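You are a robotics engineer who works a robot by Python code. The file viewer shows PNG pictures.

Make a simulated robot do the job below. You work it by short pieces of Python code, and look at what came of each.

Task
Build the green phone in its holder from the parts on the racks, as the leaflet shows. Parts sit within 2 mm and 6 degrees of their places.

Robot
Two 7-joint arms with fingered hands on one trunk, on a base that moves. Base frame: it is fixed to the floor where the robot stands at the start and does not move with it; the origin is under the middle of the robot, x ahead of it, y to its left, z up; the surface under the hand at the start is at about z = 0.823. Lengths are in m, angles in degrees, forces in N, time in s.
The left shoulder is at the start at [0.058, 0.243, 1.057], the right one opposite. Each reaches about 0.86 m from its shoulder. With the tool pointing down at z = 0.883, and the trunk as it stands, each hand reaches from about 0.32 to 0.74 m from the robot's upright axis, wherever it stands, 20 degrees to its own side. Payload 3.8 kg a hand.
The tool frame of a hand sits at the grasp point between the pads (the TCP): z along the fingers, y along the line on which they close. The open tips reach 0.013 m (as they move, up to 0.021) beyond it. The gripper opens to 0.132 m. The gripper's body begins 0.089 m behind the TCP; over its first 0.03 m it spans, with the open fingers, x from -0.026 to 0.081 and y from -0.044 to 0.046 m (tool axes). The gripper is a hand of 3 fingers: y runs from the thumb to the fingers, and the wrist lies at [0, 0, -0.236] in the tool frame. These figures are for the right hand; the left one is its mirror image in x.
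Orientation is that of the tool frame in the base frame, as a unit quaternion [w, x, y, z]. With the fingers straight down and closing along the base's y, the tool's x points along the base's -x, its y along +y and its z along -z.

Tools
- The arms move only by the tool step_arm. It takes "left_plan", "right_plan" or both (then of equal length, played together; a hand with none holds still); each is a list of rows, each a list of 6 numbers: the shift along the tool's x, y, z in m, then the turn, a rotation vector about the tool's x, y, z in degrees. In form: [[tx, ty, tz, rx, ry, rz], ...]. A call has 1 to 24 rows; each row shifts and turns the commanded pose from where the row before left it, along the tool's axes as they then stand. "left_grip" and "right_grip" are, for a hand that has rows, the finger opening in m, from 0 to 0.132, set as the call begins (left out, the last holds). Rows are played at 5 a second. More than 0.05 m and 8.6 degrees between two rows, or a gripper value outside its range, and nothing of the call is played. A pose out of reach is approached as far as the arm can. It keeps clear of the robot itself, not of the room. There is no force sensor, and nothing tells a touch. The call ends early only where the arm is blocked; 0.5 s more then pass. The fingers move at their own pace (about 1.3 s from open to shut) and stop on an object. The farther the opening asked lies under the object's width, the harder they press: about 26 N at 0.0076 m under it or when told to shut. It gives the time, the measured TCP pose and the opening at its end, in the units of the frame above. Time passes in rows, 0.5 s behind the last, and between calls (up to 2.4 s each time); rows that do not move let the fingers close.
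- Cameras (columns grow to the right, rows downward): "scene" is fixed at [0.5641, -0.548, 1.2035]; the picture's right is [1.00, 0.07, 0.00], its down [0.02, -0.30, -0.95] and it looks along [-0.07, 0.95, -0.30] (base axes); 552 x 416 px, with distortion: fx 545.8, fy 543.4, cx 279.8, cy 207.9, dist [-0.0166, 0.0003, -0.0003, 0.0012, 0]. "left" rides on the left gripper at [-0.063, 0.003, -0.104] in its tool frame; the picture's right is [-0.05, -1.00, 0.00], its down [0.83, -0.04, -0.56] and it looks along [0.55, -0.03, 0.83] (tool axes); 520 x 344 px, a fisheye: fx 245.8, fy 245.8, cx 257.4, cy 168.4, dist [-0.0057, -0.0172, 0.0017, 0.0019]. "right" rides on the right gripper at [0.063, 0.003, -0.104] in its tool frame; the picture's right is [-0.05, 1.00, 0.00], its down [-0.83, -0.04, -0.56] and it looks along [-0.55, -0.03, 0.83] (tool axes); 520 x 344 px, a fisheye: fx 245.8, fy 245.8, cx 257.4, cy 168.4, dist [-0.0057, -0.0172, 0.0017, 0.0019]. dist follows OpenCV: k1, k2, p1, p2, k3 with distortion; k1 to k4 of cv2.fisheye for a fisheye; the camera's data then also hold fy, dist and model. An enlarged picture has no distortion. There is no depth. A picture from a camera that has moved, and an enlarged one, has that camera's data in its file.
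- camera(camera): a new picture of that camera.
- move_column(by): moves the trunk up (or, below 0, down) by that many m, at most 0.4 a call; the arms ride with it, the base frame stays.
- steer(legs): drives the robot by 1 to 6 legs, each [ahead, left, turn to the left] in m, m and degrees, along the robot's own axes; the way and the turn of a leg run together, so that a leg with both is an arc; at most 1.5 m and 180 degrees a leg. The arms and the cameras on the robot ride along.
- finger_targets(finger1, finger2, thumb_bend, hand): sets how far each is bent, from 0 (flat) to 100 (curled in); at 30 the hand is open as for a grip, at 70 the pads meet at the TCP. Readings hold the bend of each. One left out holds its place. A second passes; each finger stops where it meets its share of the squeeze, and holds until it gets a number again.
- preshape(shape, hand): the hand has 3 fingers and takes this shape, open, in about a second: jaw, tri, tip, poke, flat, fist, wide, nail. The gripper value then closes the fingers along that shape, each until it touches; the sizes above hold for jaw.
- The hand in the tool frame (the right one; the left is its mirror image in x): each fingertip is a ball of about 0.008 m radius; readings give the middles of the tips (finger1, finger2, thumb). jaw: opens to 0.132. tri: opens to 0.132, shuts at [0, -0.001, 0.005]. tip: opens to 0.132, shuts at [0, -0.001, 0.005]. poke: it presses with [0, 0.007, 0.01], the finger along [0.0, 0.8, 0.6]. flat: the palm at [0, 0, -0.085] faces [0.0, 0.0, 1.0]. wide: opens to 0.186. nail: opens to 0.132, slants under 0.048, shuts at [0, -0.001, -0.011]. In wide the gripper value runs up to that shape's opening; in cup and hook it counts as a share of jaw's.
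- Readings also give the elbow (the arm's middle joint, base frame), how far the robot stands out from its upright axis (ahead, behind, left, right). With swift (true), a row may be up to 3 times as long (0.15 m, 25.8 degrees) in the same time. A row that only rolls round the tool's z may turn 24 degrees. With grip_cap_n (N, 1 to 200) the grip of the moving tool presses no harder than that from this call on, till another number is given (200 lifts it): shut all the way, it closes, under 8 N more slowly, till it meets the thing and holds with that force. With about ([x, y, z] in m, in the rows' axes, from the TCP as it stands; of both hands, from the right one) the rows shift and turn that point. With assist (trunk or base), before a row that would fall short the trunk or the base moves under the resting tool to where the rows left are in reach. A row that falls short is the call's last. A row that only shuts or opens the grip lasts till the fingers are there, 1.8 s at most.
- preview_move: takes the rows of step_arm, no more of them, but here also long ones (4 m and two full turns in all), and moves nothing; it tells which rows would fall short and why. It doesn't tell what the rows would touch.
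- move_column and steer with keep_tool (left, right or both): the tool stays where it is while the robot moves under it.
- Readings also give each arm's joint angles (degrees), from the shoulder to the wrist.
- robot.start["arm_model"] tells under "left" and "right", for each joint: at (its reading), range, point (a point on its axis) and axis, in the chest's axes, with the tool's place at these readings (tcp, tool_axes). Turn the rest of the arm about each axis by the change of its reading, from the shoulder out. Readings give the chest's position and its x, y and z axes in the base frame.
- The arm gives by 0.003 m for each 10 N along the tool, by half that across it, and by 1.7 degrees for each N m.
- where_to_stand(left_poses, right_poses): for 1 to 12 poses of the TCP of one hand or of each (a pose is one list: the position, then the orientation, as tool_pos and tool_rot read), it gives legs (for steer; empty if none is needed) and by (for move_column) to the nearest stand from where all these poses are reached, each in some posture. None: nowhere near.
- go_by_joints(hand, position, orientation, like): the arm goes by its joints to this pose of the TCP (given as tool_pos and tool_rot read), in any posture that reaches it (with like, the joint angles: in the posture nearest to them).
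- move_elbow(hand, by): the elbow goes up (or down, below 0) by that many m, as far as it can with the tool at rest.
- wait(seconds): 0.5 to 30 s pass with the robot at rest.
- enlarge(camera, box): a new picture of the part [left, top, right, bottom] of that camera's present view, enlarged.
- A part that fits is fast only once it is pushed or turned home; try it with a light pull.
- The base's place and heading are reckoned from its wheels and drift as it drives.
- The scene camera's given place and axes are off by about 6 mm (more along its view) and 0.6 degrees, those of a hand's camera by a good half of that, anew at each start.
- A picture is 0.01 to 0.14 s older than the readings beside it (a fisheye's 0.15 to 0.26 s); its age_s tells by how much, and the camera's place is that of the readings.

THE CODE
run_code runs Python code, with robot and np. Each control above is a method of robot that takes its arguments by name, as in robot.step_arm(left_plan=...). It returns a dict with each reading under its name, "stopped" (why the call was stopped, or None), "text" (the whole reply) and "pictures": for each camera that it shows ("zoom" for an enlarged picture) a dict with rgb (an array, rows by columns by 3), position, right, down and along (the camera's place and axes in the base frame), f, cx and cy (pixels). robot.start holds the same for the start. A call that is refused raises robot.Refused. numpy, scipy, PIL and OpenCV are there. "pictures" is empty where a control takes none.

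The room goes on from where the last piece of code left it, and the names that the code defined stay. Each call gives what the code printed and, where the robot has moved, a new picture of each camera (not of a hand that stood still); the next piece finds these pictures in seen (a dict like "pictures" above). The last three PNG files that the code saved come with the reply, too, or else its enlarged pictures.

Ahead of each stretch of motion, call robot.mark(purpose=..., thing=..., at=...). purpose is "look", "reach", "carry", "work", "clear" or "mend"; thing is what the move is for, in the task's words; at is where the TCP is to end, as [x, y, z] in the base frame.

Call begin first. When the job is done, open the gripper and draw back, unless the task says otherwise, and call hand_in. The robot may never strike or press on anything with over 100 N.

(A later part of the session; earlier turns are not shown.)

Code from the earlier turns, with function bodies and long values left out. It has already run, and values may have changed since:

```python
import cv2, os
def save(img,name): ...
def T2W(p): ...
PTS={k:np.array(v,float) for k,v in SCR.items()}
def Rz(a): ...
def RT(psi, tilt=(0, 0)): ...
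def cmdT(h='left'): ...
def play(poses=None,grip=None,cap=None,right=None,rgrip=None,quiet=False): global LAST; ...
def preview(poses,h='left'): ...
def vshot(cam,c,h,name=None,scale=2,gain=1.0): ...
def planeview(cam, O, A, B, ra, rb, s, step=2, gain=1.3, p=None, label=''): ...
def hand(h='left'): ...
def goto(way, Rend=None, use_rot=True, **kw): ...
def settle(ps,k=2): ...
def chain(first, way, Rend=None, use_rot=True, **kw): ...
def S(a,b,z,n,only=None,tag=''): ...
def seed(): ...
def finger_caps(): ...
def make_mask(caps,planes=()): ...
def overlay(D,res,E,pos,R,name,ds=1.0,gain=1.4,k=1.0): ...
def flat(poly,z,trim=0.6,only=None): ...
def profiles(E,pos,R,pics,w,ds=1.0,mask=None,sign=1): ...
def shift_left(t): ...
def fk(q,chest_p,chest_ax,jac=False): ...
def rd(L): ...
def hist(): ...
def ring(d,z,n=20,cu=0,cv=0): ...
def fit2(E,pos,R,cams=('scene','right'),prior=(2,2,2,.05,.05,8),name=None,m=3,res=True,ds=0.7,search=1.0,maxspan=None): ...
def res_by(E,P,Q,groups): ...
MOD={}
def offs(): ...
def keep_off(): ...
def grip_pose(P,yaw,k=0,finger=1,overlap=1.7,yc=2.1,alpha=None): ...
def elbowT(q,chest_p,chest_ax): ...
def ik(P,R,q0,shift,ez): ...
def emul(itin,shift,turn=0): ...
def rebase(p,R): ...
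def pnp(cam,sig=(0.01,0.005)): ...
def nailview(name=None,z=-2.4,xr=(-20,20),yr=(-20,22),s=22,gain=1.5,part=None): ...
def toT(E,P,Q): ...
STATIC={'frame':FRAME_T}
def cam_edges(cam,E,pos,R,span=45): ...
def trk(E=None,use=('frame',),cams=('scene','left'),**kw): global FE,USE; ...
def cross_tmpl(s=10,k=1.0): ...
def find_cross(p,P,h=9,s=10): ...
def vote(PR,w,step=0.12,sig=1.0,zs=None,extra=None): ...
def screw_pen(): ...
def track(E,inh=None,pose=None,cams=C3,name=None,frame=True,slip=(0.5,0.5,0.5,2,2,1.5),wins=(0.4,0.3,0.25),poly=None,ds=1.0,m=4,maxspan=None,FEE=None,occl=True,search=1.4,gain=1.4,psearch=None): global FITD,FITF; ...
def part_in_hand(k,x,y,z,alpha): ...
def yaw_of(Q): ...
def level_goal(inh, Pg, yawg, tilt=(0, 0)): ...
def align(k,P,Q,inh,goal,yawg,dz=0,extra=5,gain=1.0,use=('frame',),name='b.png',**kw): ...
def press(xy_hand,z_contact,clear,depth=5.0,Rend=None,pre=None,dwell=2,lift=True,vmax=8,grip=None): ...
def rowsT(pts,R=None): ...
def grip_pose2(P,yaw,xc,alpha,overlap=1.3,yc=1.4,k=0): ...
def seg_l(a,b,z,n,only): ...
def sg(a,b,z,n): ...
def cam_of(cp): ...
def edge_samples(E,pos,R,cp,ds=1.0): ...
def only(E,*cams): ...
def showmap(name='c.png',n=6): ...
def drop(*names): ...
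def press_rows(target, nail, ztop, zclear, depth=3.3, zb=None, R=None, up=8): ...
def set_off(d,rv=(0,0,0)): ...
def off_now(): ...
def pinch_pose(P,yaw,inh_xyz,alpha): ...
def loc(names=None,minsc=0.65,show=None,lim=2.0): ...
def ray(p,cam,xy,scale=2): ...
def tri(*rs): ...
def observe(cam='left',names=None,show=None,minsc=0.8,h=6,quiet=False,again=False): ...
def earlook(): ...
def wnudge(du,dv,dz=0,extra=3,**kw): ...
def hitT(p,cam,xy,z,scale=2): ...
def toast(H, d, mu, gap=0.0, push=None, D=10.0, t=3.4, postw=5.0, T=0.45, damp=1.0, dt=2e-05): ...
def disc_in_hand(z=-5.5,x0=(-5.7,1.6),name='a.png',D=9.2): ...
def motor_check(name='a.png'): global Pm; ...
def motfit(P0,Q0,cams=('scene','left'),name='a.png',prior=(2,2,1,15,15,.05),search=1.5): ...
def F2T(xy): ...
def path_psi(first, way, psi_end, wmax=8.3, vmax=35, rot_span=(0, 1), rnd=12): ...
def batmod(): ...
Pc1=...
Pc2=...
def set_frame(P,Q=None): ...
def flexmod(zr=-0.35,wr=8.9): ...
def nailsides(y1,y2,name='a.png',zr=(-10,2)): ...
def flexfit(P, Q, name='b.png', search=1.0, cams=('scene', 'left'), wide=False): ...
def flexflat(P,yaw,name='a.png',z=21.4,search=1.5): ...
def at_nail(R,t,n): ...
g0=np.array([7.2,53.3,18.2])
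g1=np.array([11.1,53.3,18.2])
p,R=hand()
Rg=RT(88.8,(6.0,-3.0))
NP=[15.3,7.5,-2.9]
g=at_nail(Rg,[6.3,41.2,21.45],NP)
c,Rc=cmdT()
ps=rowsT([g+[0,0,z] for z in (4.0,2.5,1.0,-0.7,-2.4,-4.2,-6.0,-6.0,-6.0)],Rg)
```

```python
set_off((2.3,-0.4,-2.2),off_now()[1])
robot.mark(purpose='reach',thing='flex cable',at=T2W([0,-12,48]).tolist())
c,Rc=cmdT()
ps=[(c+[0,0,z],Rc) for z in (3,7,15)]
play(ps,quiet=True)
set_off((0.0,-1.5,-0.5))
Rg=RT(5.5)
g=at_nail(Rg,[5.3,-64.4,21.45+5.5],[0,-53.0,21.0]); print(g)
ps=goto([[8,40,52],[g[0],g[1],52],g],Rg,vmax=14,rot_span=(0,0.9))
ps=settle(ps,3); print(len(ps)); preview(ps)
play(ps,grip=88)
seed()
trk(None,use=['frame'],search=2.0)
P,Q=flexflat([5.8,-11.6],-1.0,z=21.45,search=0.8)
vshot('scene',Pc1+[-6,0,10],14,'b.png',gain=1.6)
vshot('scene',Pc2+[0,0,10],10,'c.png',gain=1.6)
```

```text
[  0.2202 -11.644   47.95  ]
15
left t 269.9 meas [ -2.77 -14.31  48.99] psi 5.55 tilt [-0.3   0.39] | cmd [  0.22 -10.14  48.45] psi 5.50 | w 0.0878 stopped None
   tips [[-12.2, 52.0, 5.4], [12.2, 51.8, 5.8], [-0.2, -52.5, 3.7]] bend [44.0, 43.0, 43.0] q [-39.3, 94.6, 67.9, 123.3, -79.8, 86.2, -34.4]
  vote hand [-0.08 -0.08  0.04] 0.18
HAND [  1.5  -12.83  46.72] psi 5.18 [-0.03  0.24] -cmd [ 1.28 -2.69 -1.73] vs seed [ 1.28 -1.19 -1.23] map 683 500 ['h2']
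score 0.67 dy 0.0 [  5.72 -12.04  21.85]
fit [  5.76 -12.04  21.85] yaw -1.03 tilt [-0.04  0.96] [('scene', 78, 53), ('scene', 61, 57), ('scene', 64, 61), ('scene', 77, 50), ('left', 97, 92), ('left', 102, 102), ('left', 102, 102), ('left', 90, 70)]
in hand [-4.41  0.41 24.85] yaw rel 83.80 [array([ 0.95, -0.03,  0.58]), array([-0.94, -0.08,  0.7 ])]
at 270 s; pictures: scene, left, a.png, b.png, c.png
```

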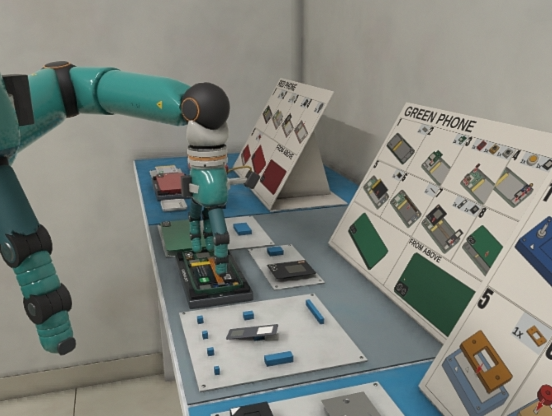

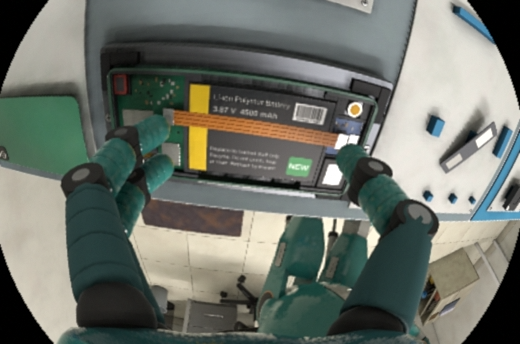

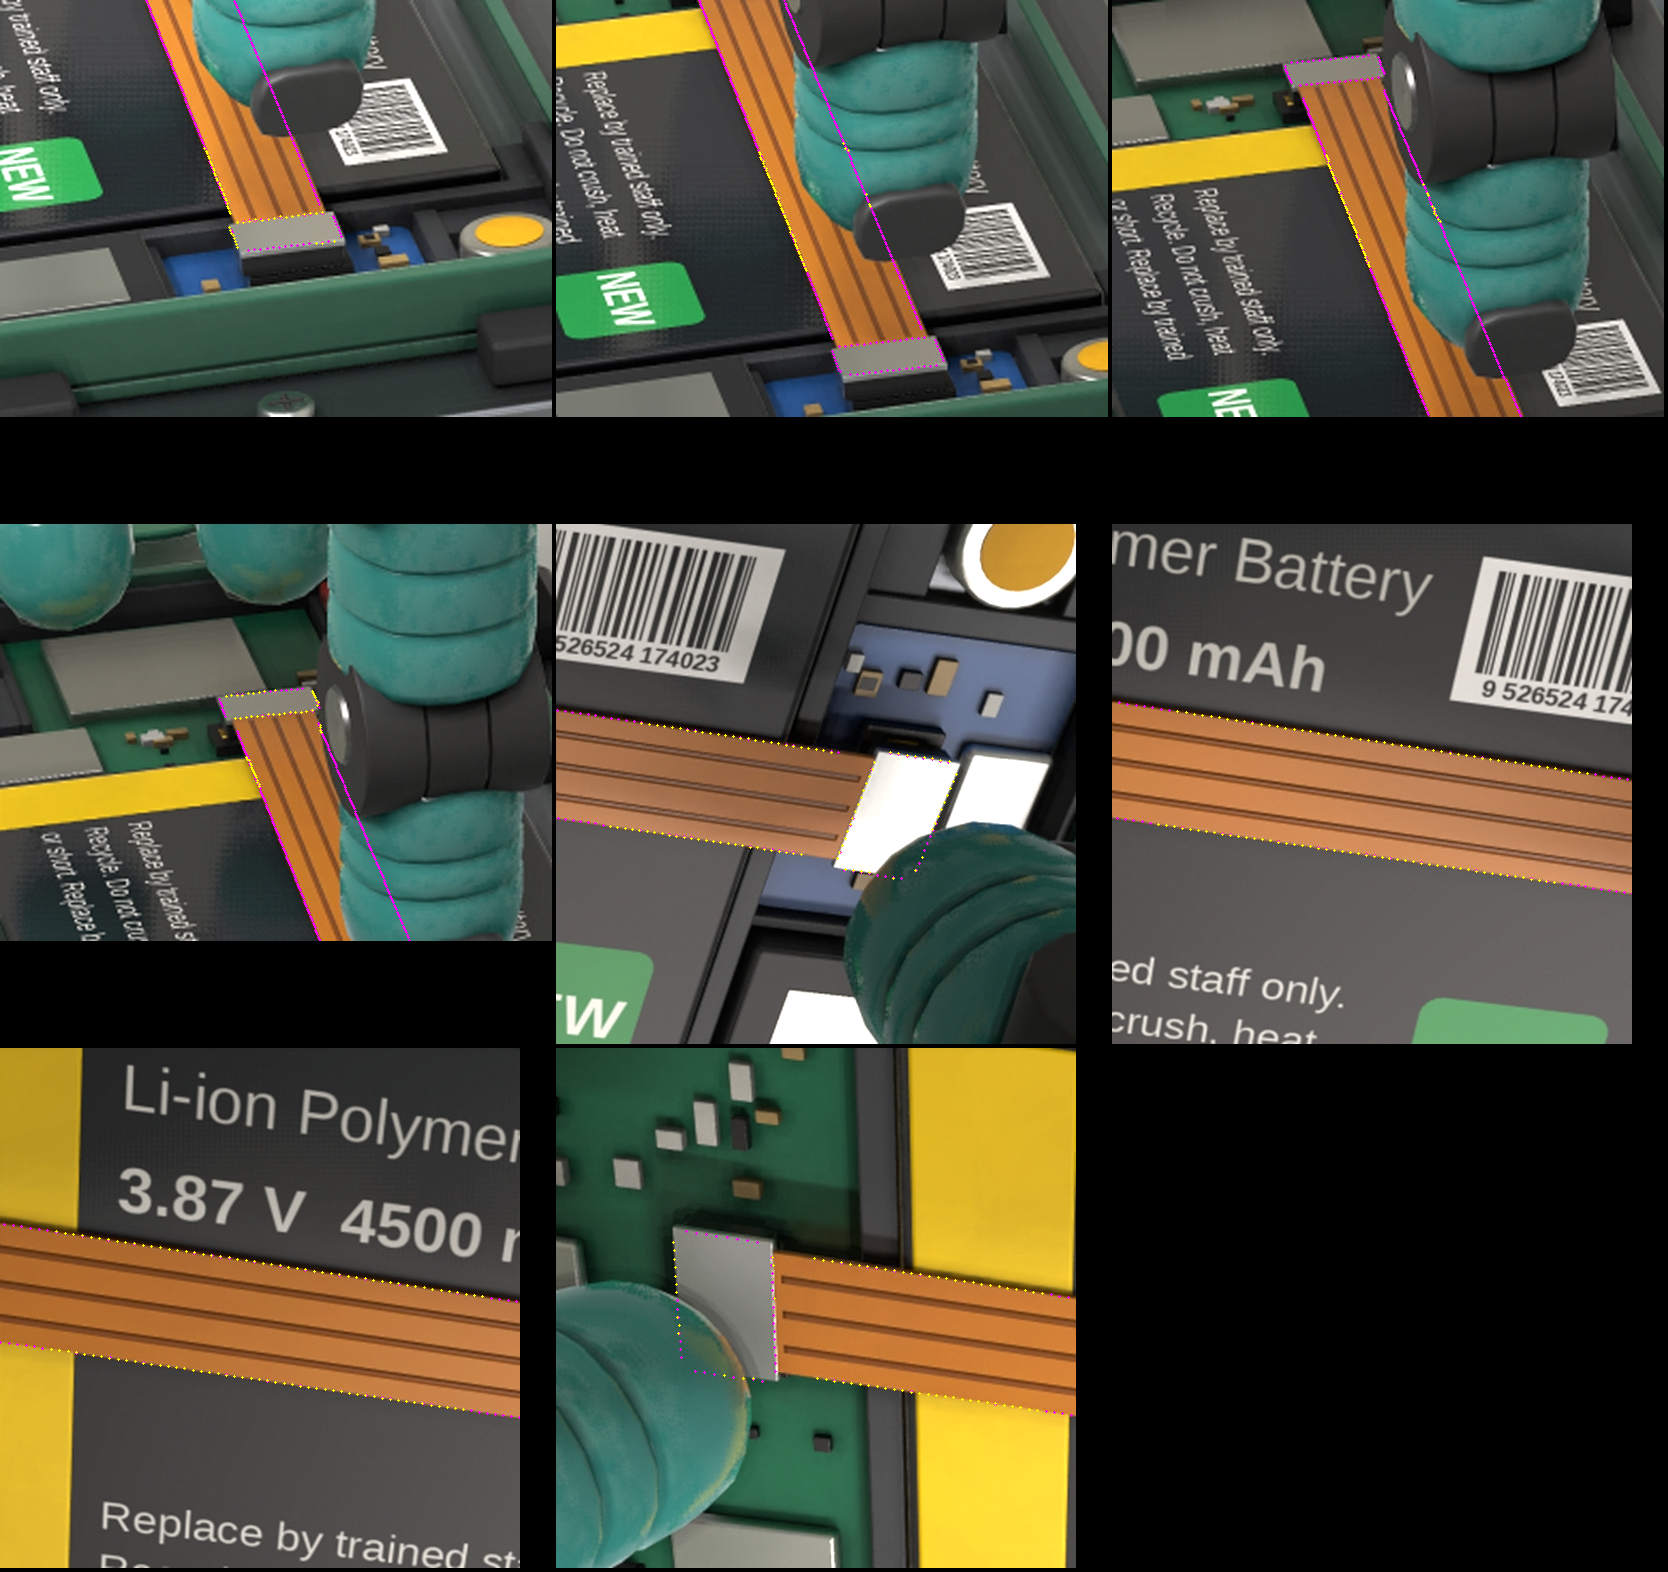

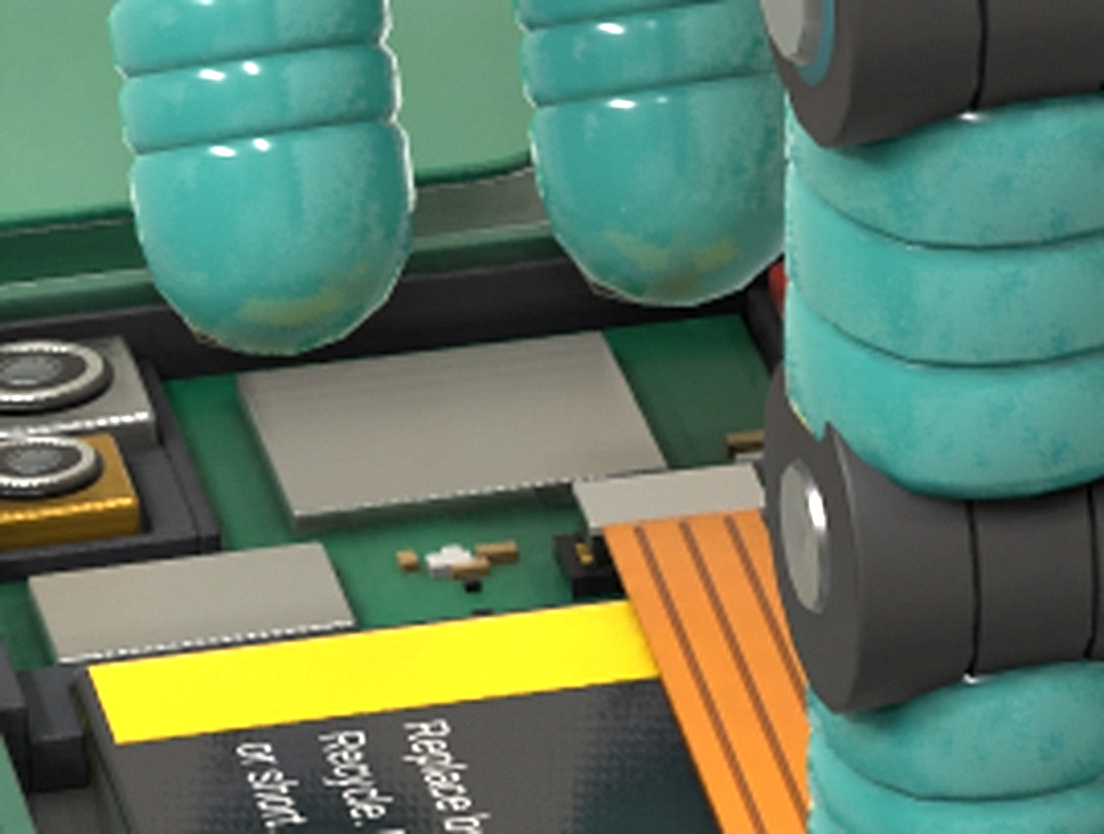

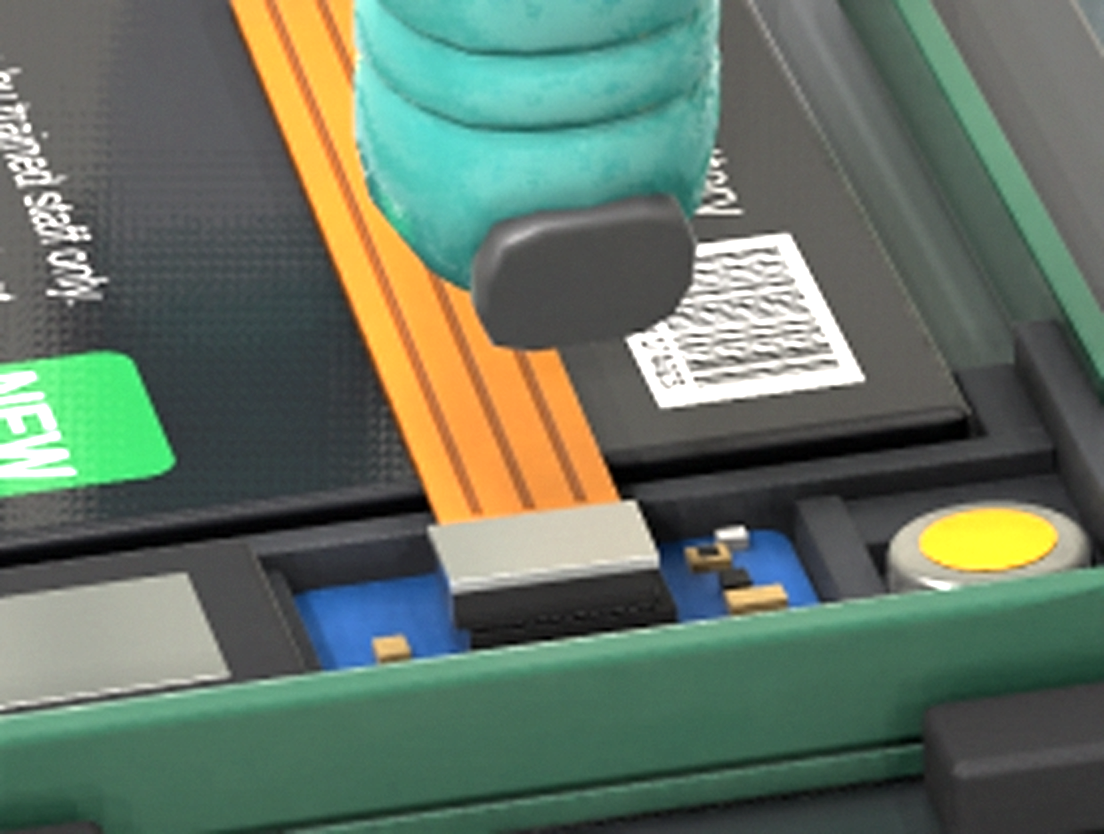

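```python
keep_off()
Rg=RT(5.5,(0.4,0.2))
g=np.array([-0.45,-12.55,34.3])
robot.mark(purpose='work',thing='flex cable',at=T2W(g).tolist())
ps=rowsT([[0.8,-12.7,43.5],[-0.3,-12.55,39.5],g+[0,0,2.2],g+[0,0,0.3],g+[0,0,-1.2],g+[0,0,-2.2],g+[0,0,-2.2]],Rg)
c,Rc=ps[-1]; piv=np.array([5.76,-12.04,0])
for a in (0.5,1.0):
    d=Rz(a)@(g-piv)-(g-piv); ps.append((c+d,Rz(a)@Rc))
ps=settle(ps,1); preview(ps); play(ps)
seed()
trk(None,use=['frame'],search=1.5)
P,Q=flexflat([5.8,-12.0],-0.2,z=21.7,search=0.8)
vshot('scene',Pc1+[-6,0,4],12,'b.png',gain=1.6)
vshot('scene',Pc2+[0,0,5],8,'c.png',gain=1.6)
```

```text
left t 272.0 meas [ -2.99 -12.62  34.89] psi 6.60 tilt [ 0.34 -0.04] | cmd [-1.72 -9.97 33.83] psi 6.83 | w 0.0873 stopped None
   tips [[-12.2, 52.0, 5.4], [12.2, 51.8, 5.8], [-0.2, -52.5, 3.7]] bend [43.0, 43.0, 43.0] q [-39.9, 94.8, 65.9, 124.4, -81.7, 84.1, -32.4]
  vote hand [0.3  0.18 0.42] 0.21
HAND [ -0.93 -12.38  33.14] psi 6.34 [0.48 0.23] -cmd [ 0.79 -2.41 -0.69] vs seed [-0.49  0.28  1.04] map 501 336 ['s1']
score 0.68 dy -0.6 [  5.72 -12.44  21.98]
fit [  5.72 -12.05  21.9 ] yaw -0.69 tilt [-0.2   0.76] [('scene', 26, 13), ('scene', 48, 40), ('scene', 60, 55), ('scene', 78, 52), ('left', 68, 51), ('left', 102, 102), ('left', 102, 102), ('left', 78, 65)]
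in hand [-6.68 -0.5  11.21] yaw rel 82.97 [array([ 0.6 , -0.04,  0.5 ]), array([-0.65, -0.1 ,  0.89])]
at 272 s; pictures: scene, left, a.png, b.png, c.png
```

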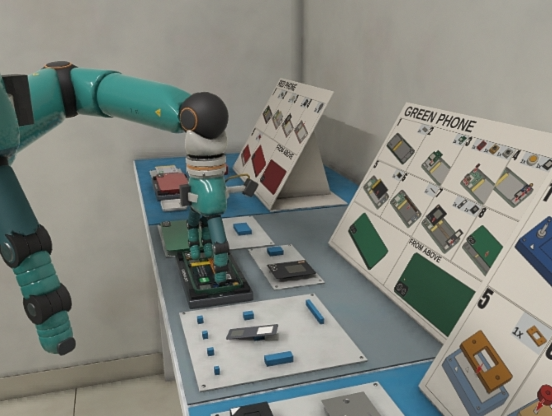

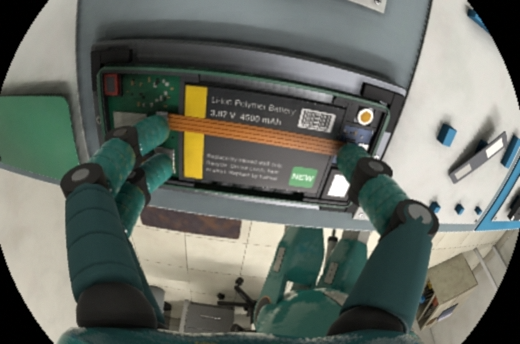

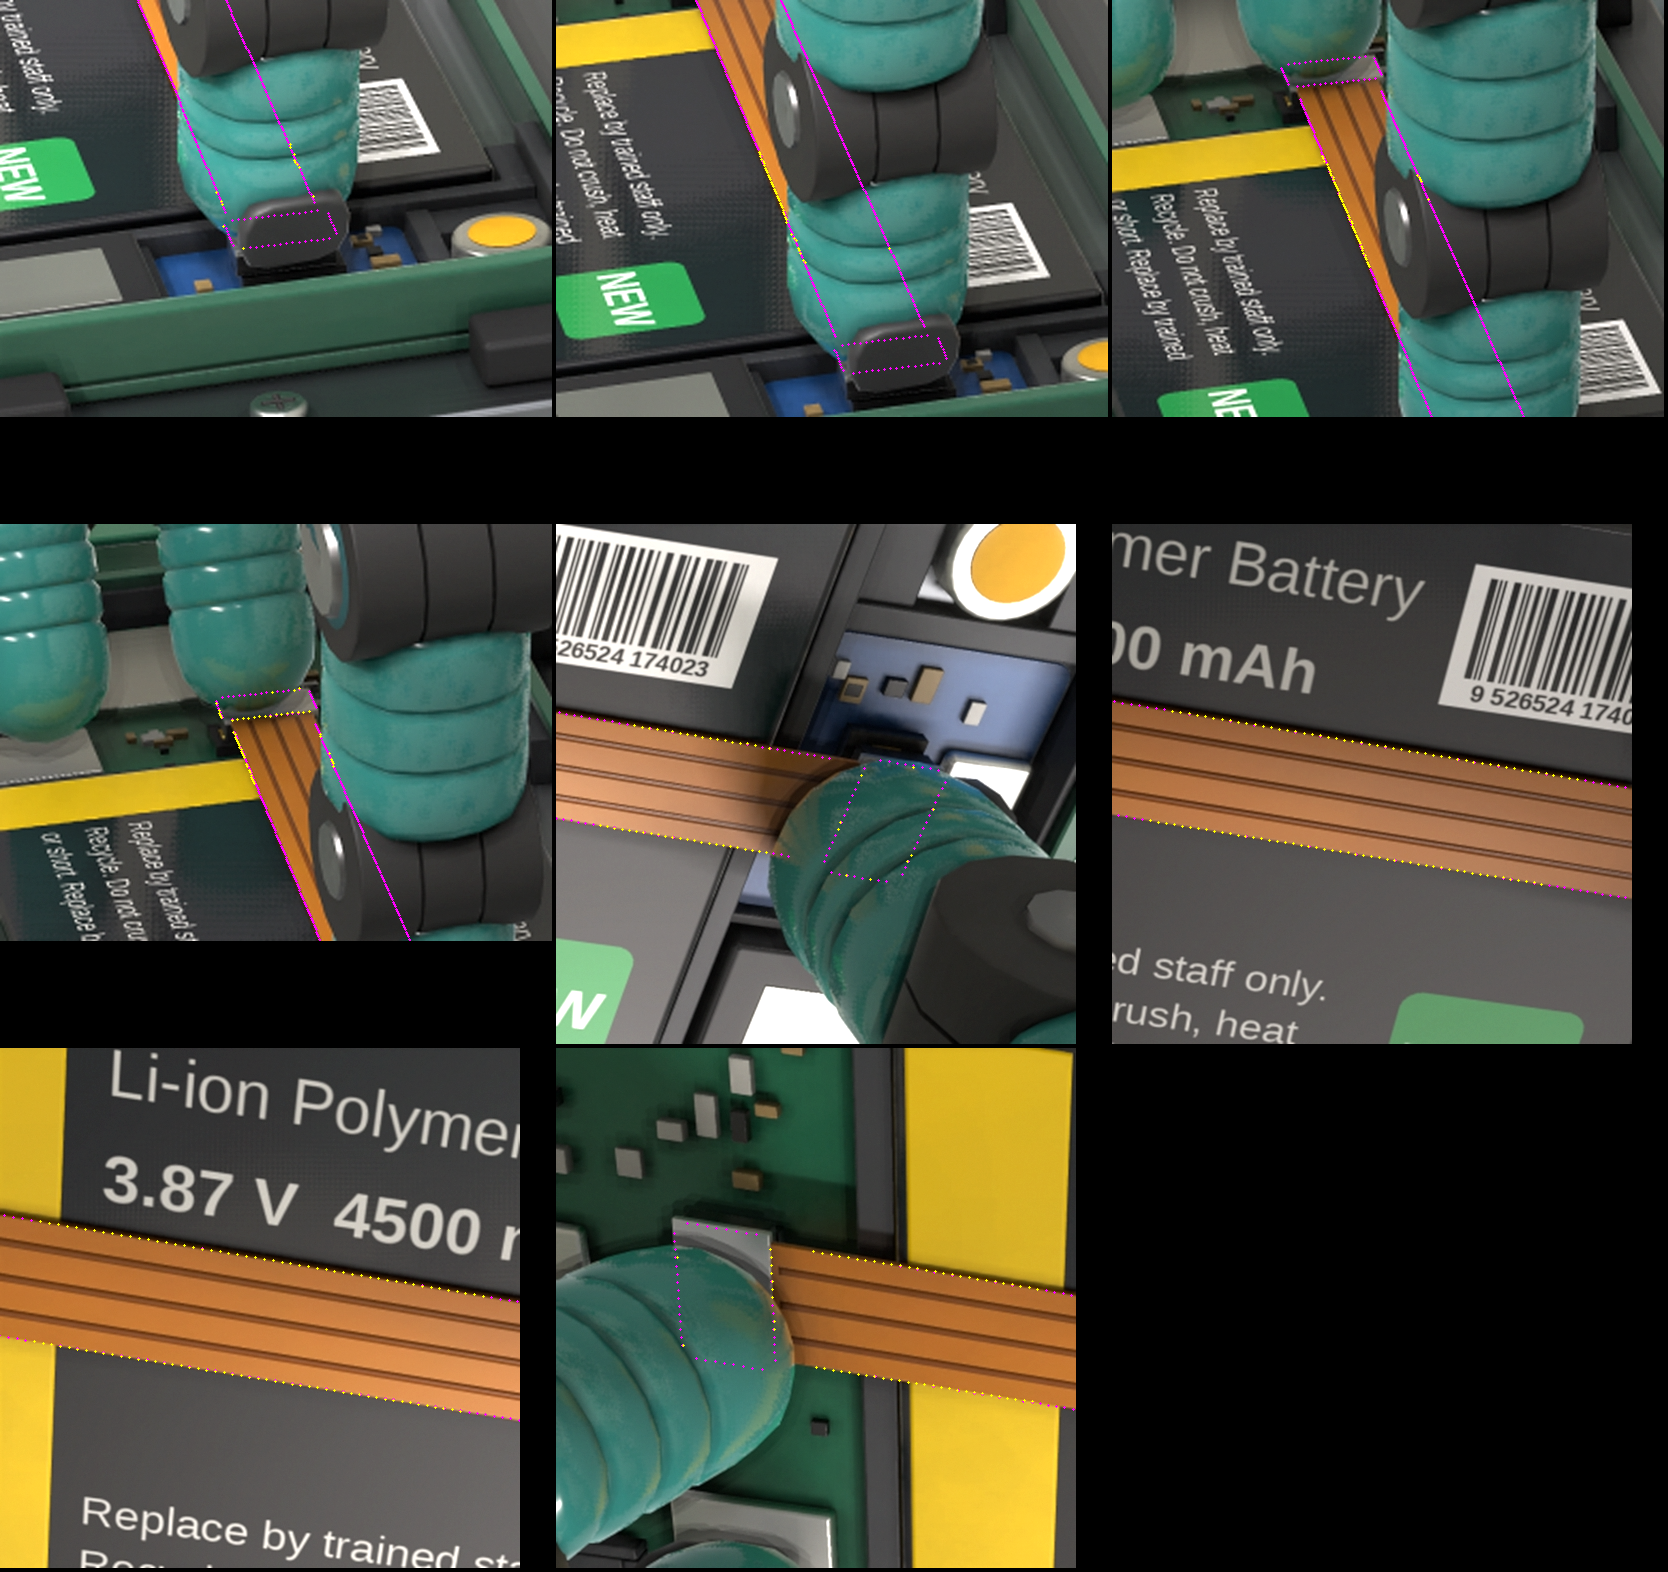

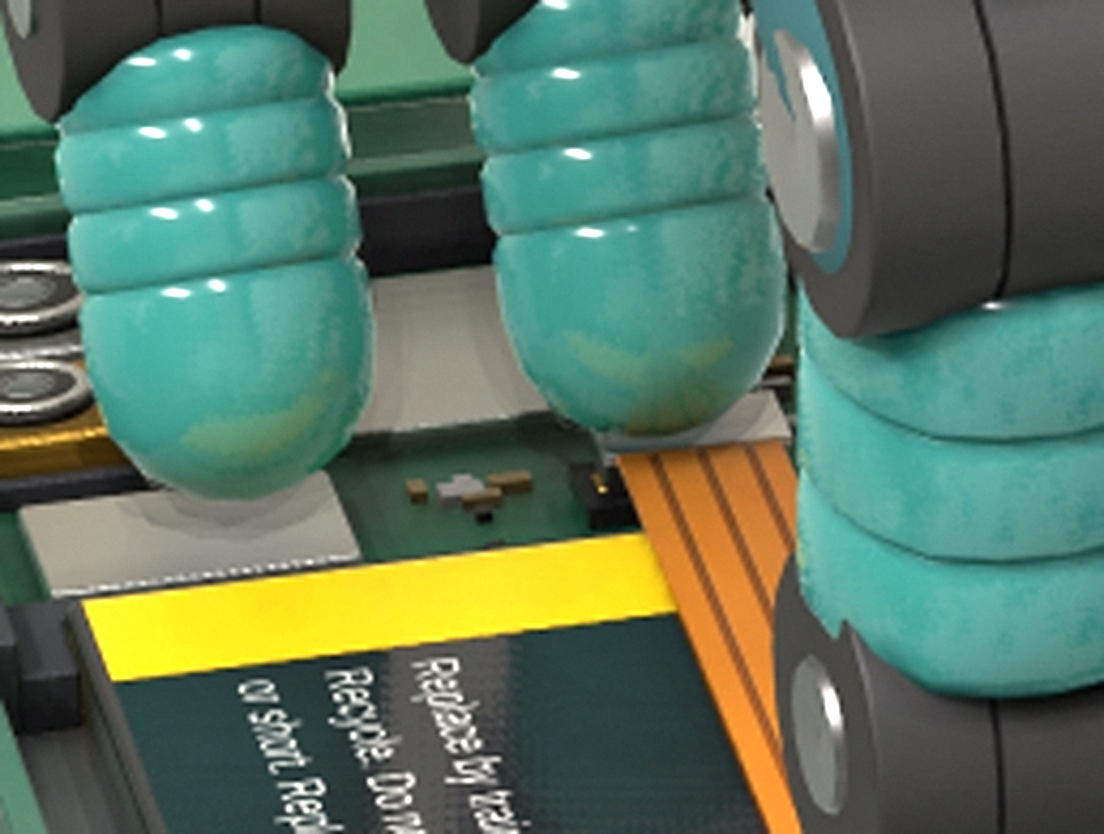

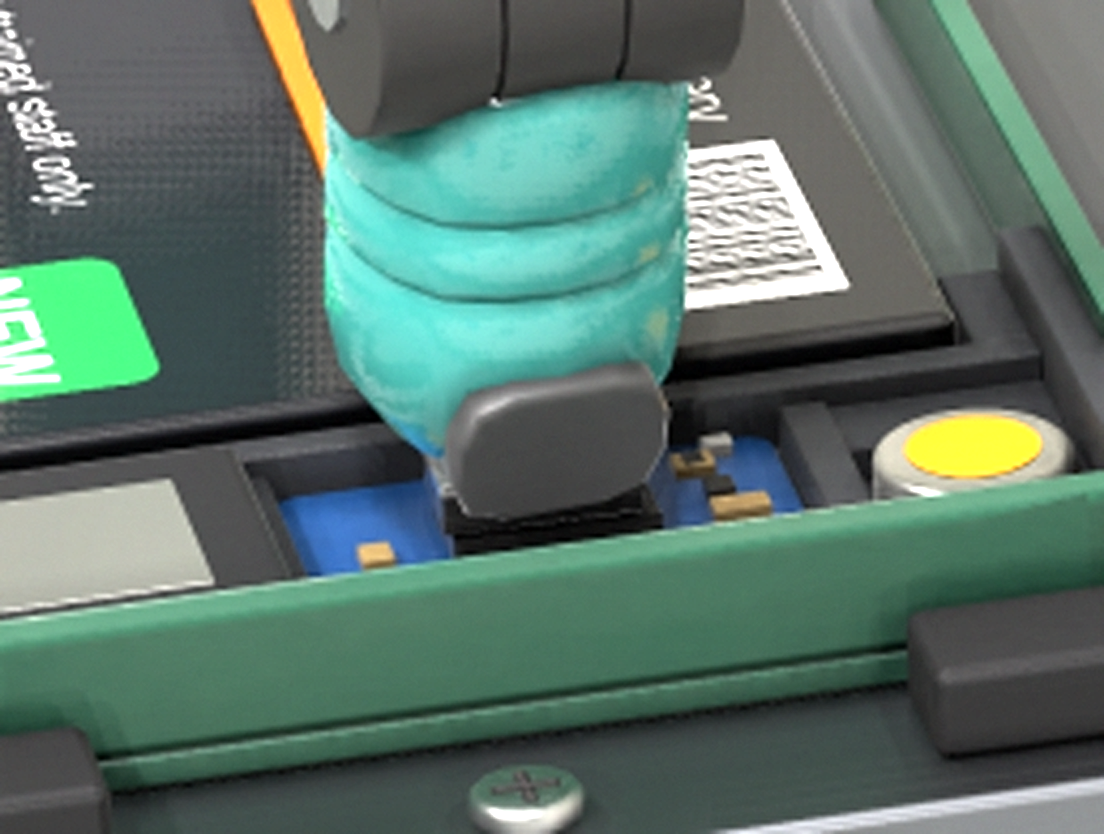

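```python
p,R=hand(); c,Rc=cmdT(); piv=np.array([5.72,-12.05,p[2]])
ps=[]
for a in (0.35,0.7):
    d=Rz(a)@(p-piv)-(p-piv); ps.append((c+d,Rz(a)@Rc))
c2,R2=ps[-1]
ps+=[ps[-1]]+[(c2+[0,0,-z],R2) for z in (1.5,3,4.5,6,6,6)]
play(ps)
seed(); 
try: trk(None,use=['frame'],search=5.0)
except Exception as e: print(e)
pa,ia=vshot('scene',Pc1+[-6,0,4],12,'b.png',gain=1.6)
pb,ib=vshot('scene',Pc2+[0,0,5],8,'c.png',gain=1.6)
robot.mark(purpose='clear',thing='flex cable',at=T2W([-0.5,-12.5,46]).tolist())
play([(c2+[0,0,z],R2) for z in (-3.5,-1,1.5,5,10,14,14,14)])
set_off((0.8,-2.4,-1.6),off_now()[1]); seed()
trk(None,use=['frame'],search=1.5)
P,Q=flexflat([5.7,-12.0],-0.2,z=21.7,search=0.8)
```

```text
left t 273.9 meas [ -2.18 -13.89  33.59] psi 7.08 tilt [ 0.31 -0.27] | cmd [ -1.71 -10.05  27.83] psi 7.53 | w 0.0875 stopped None
   tips [[-12.2, 52.0, 5.4], [12.2, 51.8, 5.8], [-0.2, -52.5, 3.7]] bend [43.0, 43.0, 43.0] q [-39.8, 94.8, 65.6, 124.5, -82.2, 83.7, -31.7]
  vote hand [-0.44  0.76  2.2 ] 0.15
HAND [ -0.99 -11.83  28.19] psi 7.18 [0.34 0.17] -cmd [ 0.73 -1.77  0.36] vs seed [-0.55  0.91  2.09] map 416 296 []
left t 275.6 meas [ -4.64 -14.46  47.09] psi 7.55 tilt [-0.13 -0.1 ] | cmd [ -1.71 -10.05  47.83] psi 7.53 | w 0.0882 stopped None
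   tips [[-12.2, 52.0, 5.4], [12.2, 51.8, 5.8], [-0.2, -52.5, 3.7]] bend [43.0, 43.0, 43.0] q [-38.5, 94.2, 67.5, 124.1, -80.4, 86.5, -31.6]
  vote hand [-0.06  0.06 -0.06] 0.22
HAND [ -0.61 -12.94  46.28] psi 7.37 [ 0.35 -0.01] -cmd [ 1.11 -2.88 -1.55] vs seed [ 0.31 -0.48  0.05] map 624 433 ['s1', 'h2']
score 0.63 dy -0.6 [  5.86 -12.08  21.86]
fit [  5.85 -12.09  21.9 ] yaw -0.92 tilt [-0.07  1.08] [('scene', 85, 50), ('scene', 62, 55), ('scene', 57, 51), ('scene', 78, 47), ('left', 95, 89), ('left', 102, 102), ('left', 102, 102), ('left', 97, 80)]
in hand [-6.48 -0.14 24.39] yaw rel 81.71 [array([ 0.93, -0.08,  0.6 ]), array([-0.75, -0.13,  0.77])]
at 276 s; pictures: scene, left, b.png, c.png, a.png
```

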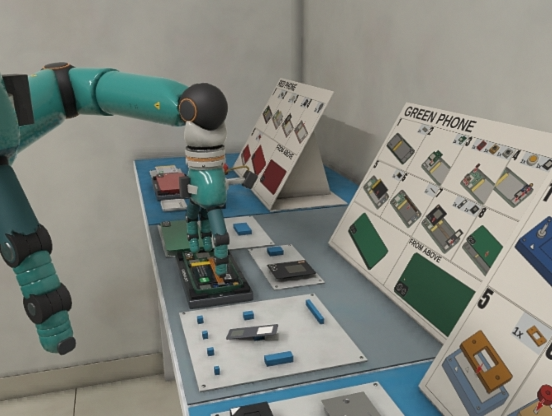

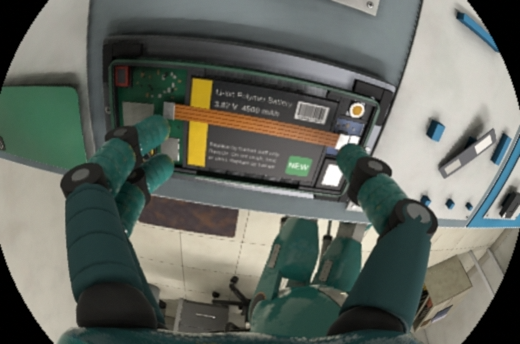

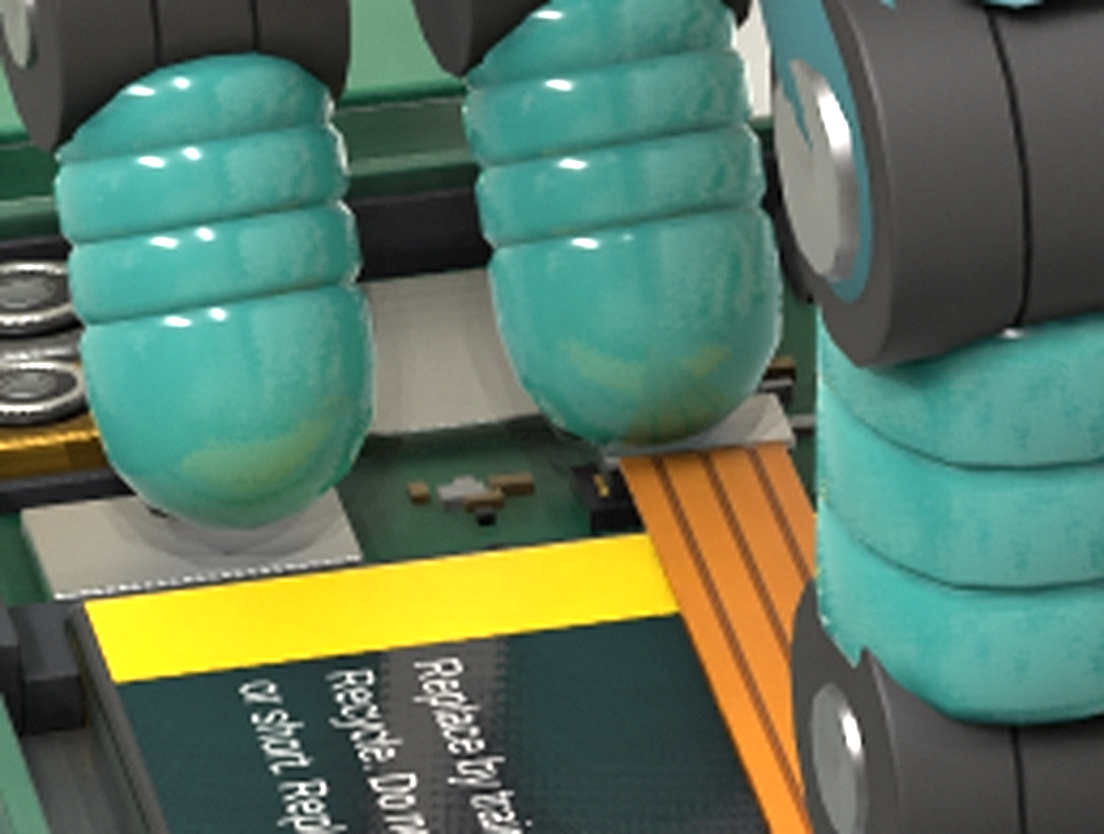

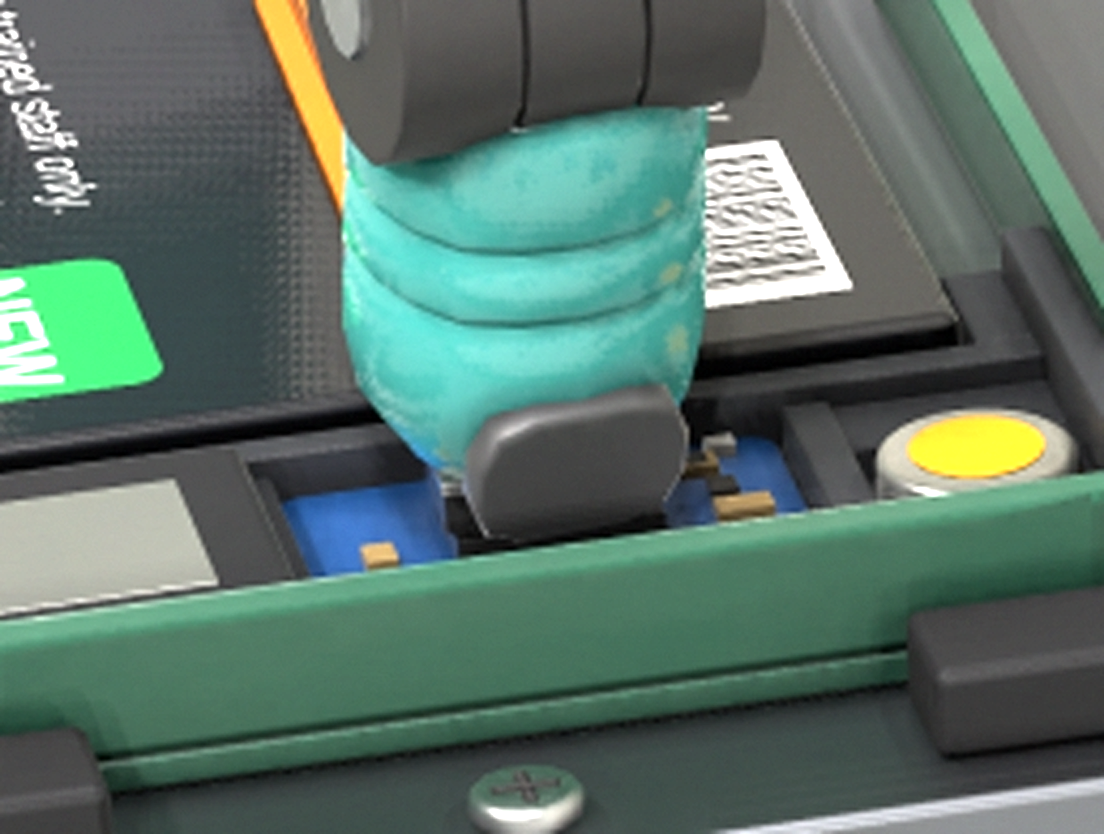

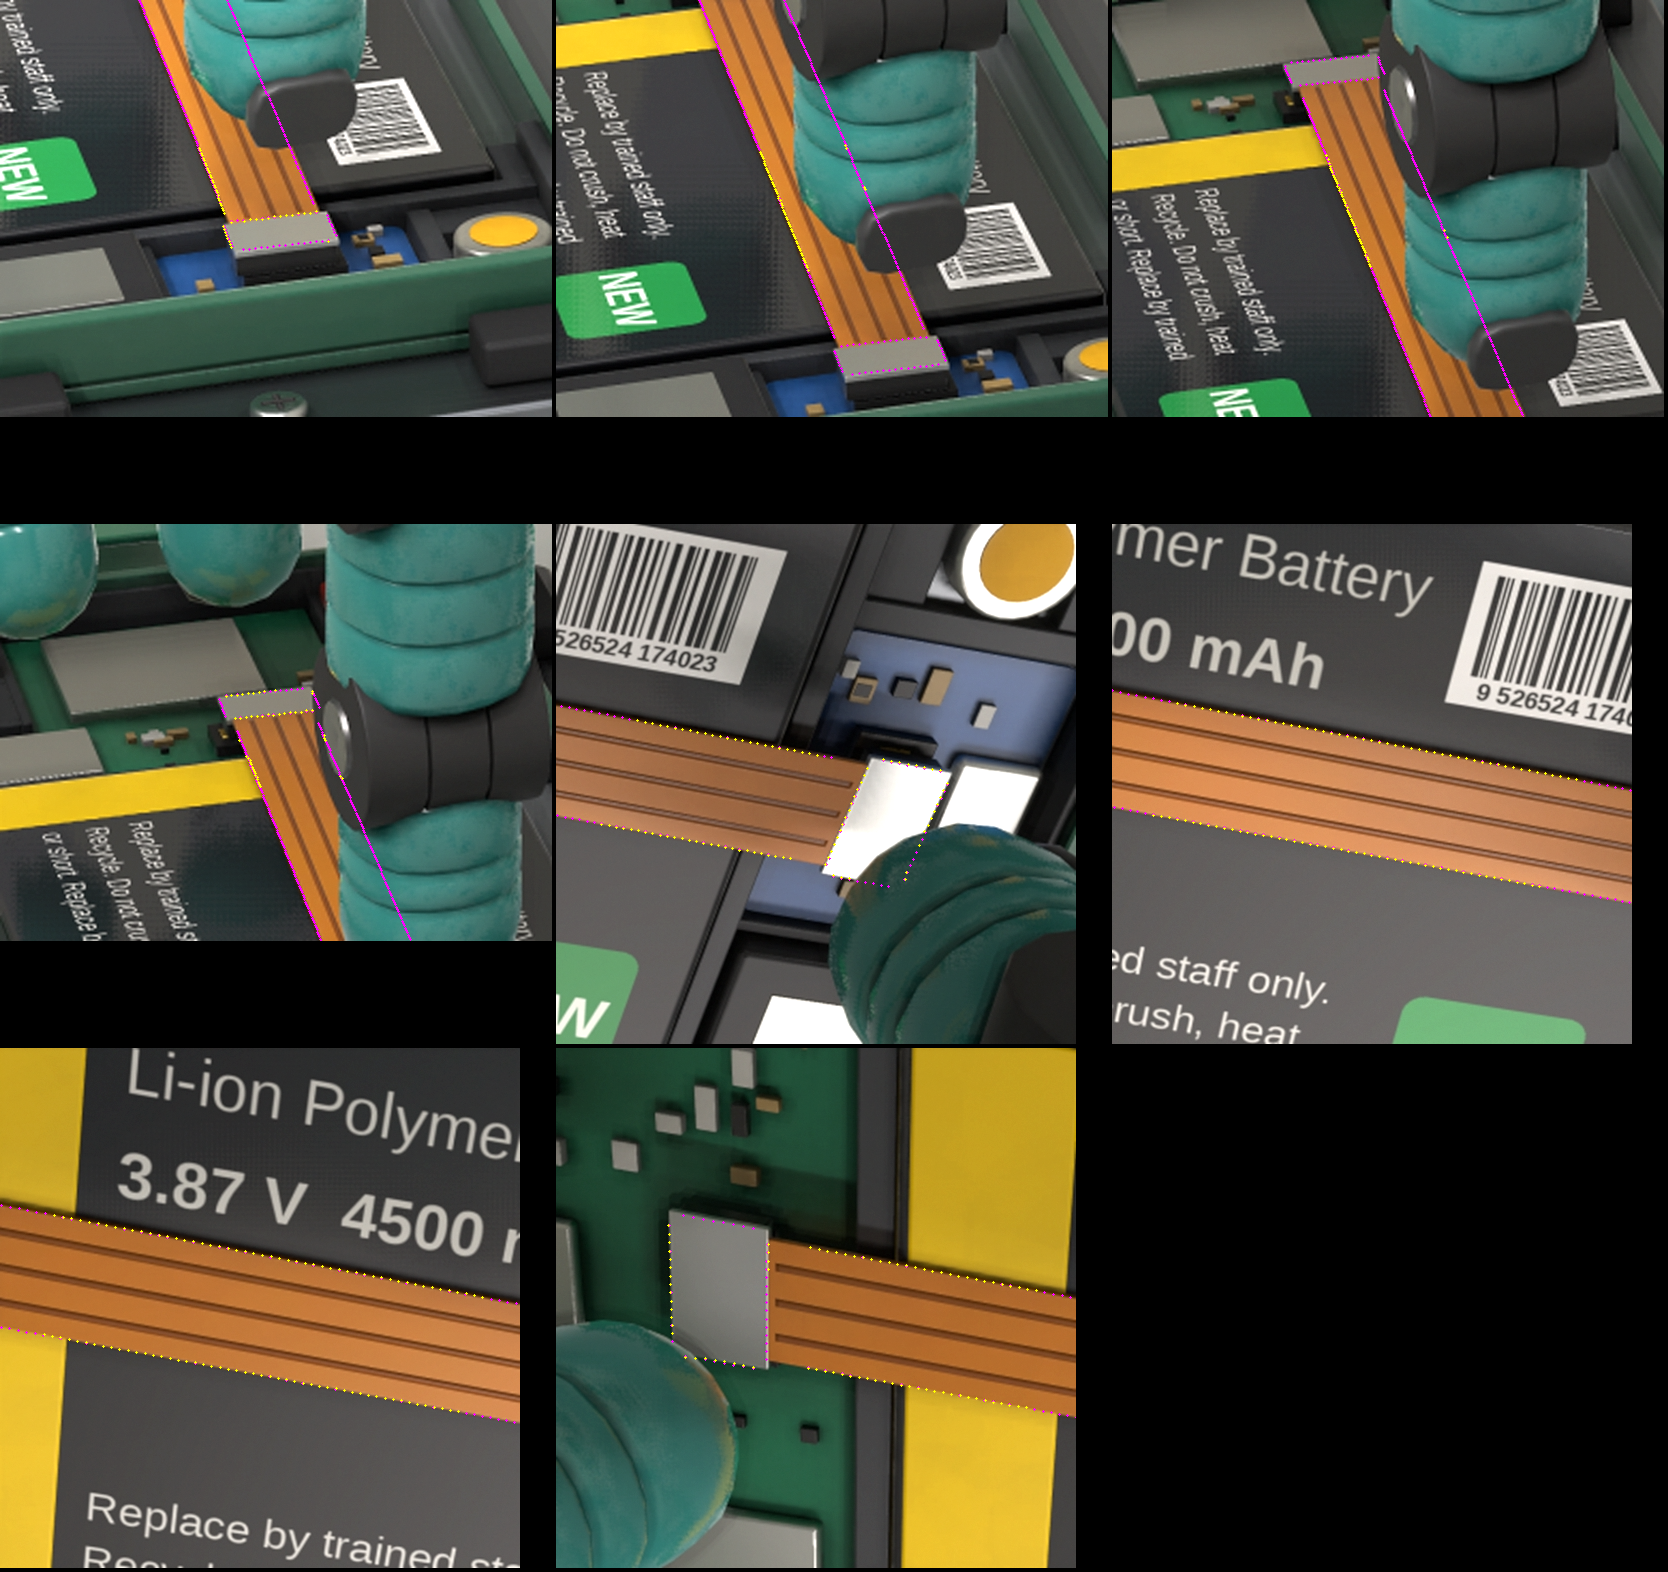

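```python
keep_off()
STATIC_FLEX=(P.copy(),Q.copy())
r=robot.enlarge(camera='scene',box=[385,185,485,265]); save(cv2.resize(r['pictures']['zoom']['rgb'],None,fx=2,fy=2,interpolation=cv2.INTER_CUBIC),'a.png')
vshot('scene',[130.5,-25,10],[38,32,4],'b.png',gain=1.5)
vshot('scene',[21,-200,8],[38,24,6],'c.png',gain=1.3)
print(list(MOD.keys()),list(STATIC.keys()),list(PTS.keys()))
```

```text
['cam1', 'cam2', 'ear', 'motor', 'spk', 'cam1t', 'cam2h', 'cam2i', 'earh', 'cam2t', 'eart', 'motop', 'motd', 'spkt', 'sub', 'subt', 'bat', 'flex'] ['frame', 'c1', 'c2', 'lpost', 'motor', 'spk'] ['s1', 's2', 's3', 's4', 'm1', 'm2', 'm3', 'm4', 'b1', 'b2', 'b3', 'b4', 'h1', 'h2']
at 276 s; pictures: a.png, b.png, c.png
```

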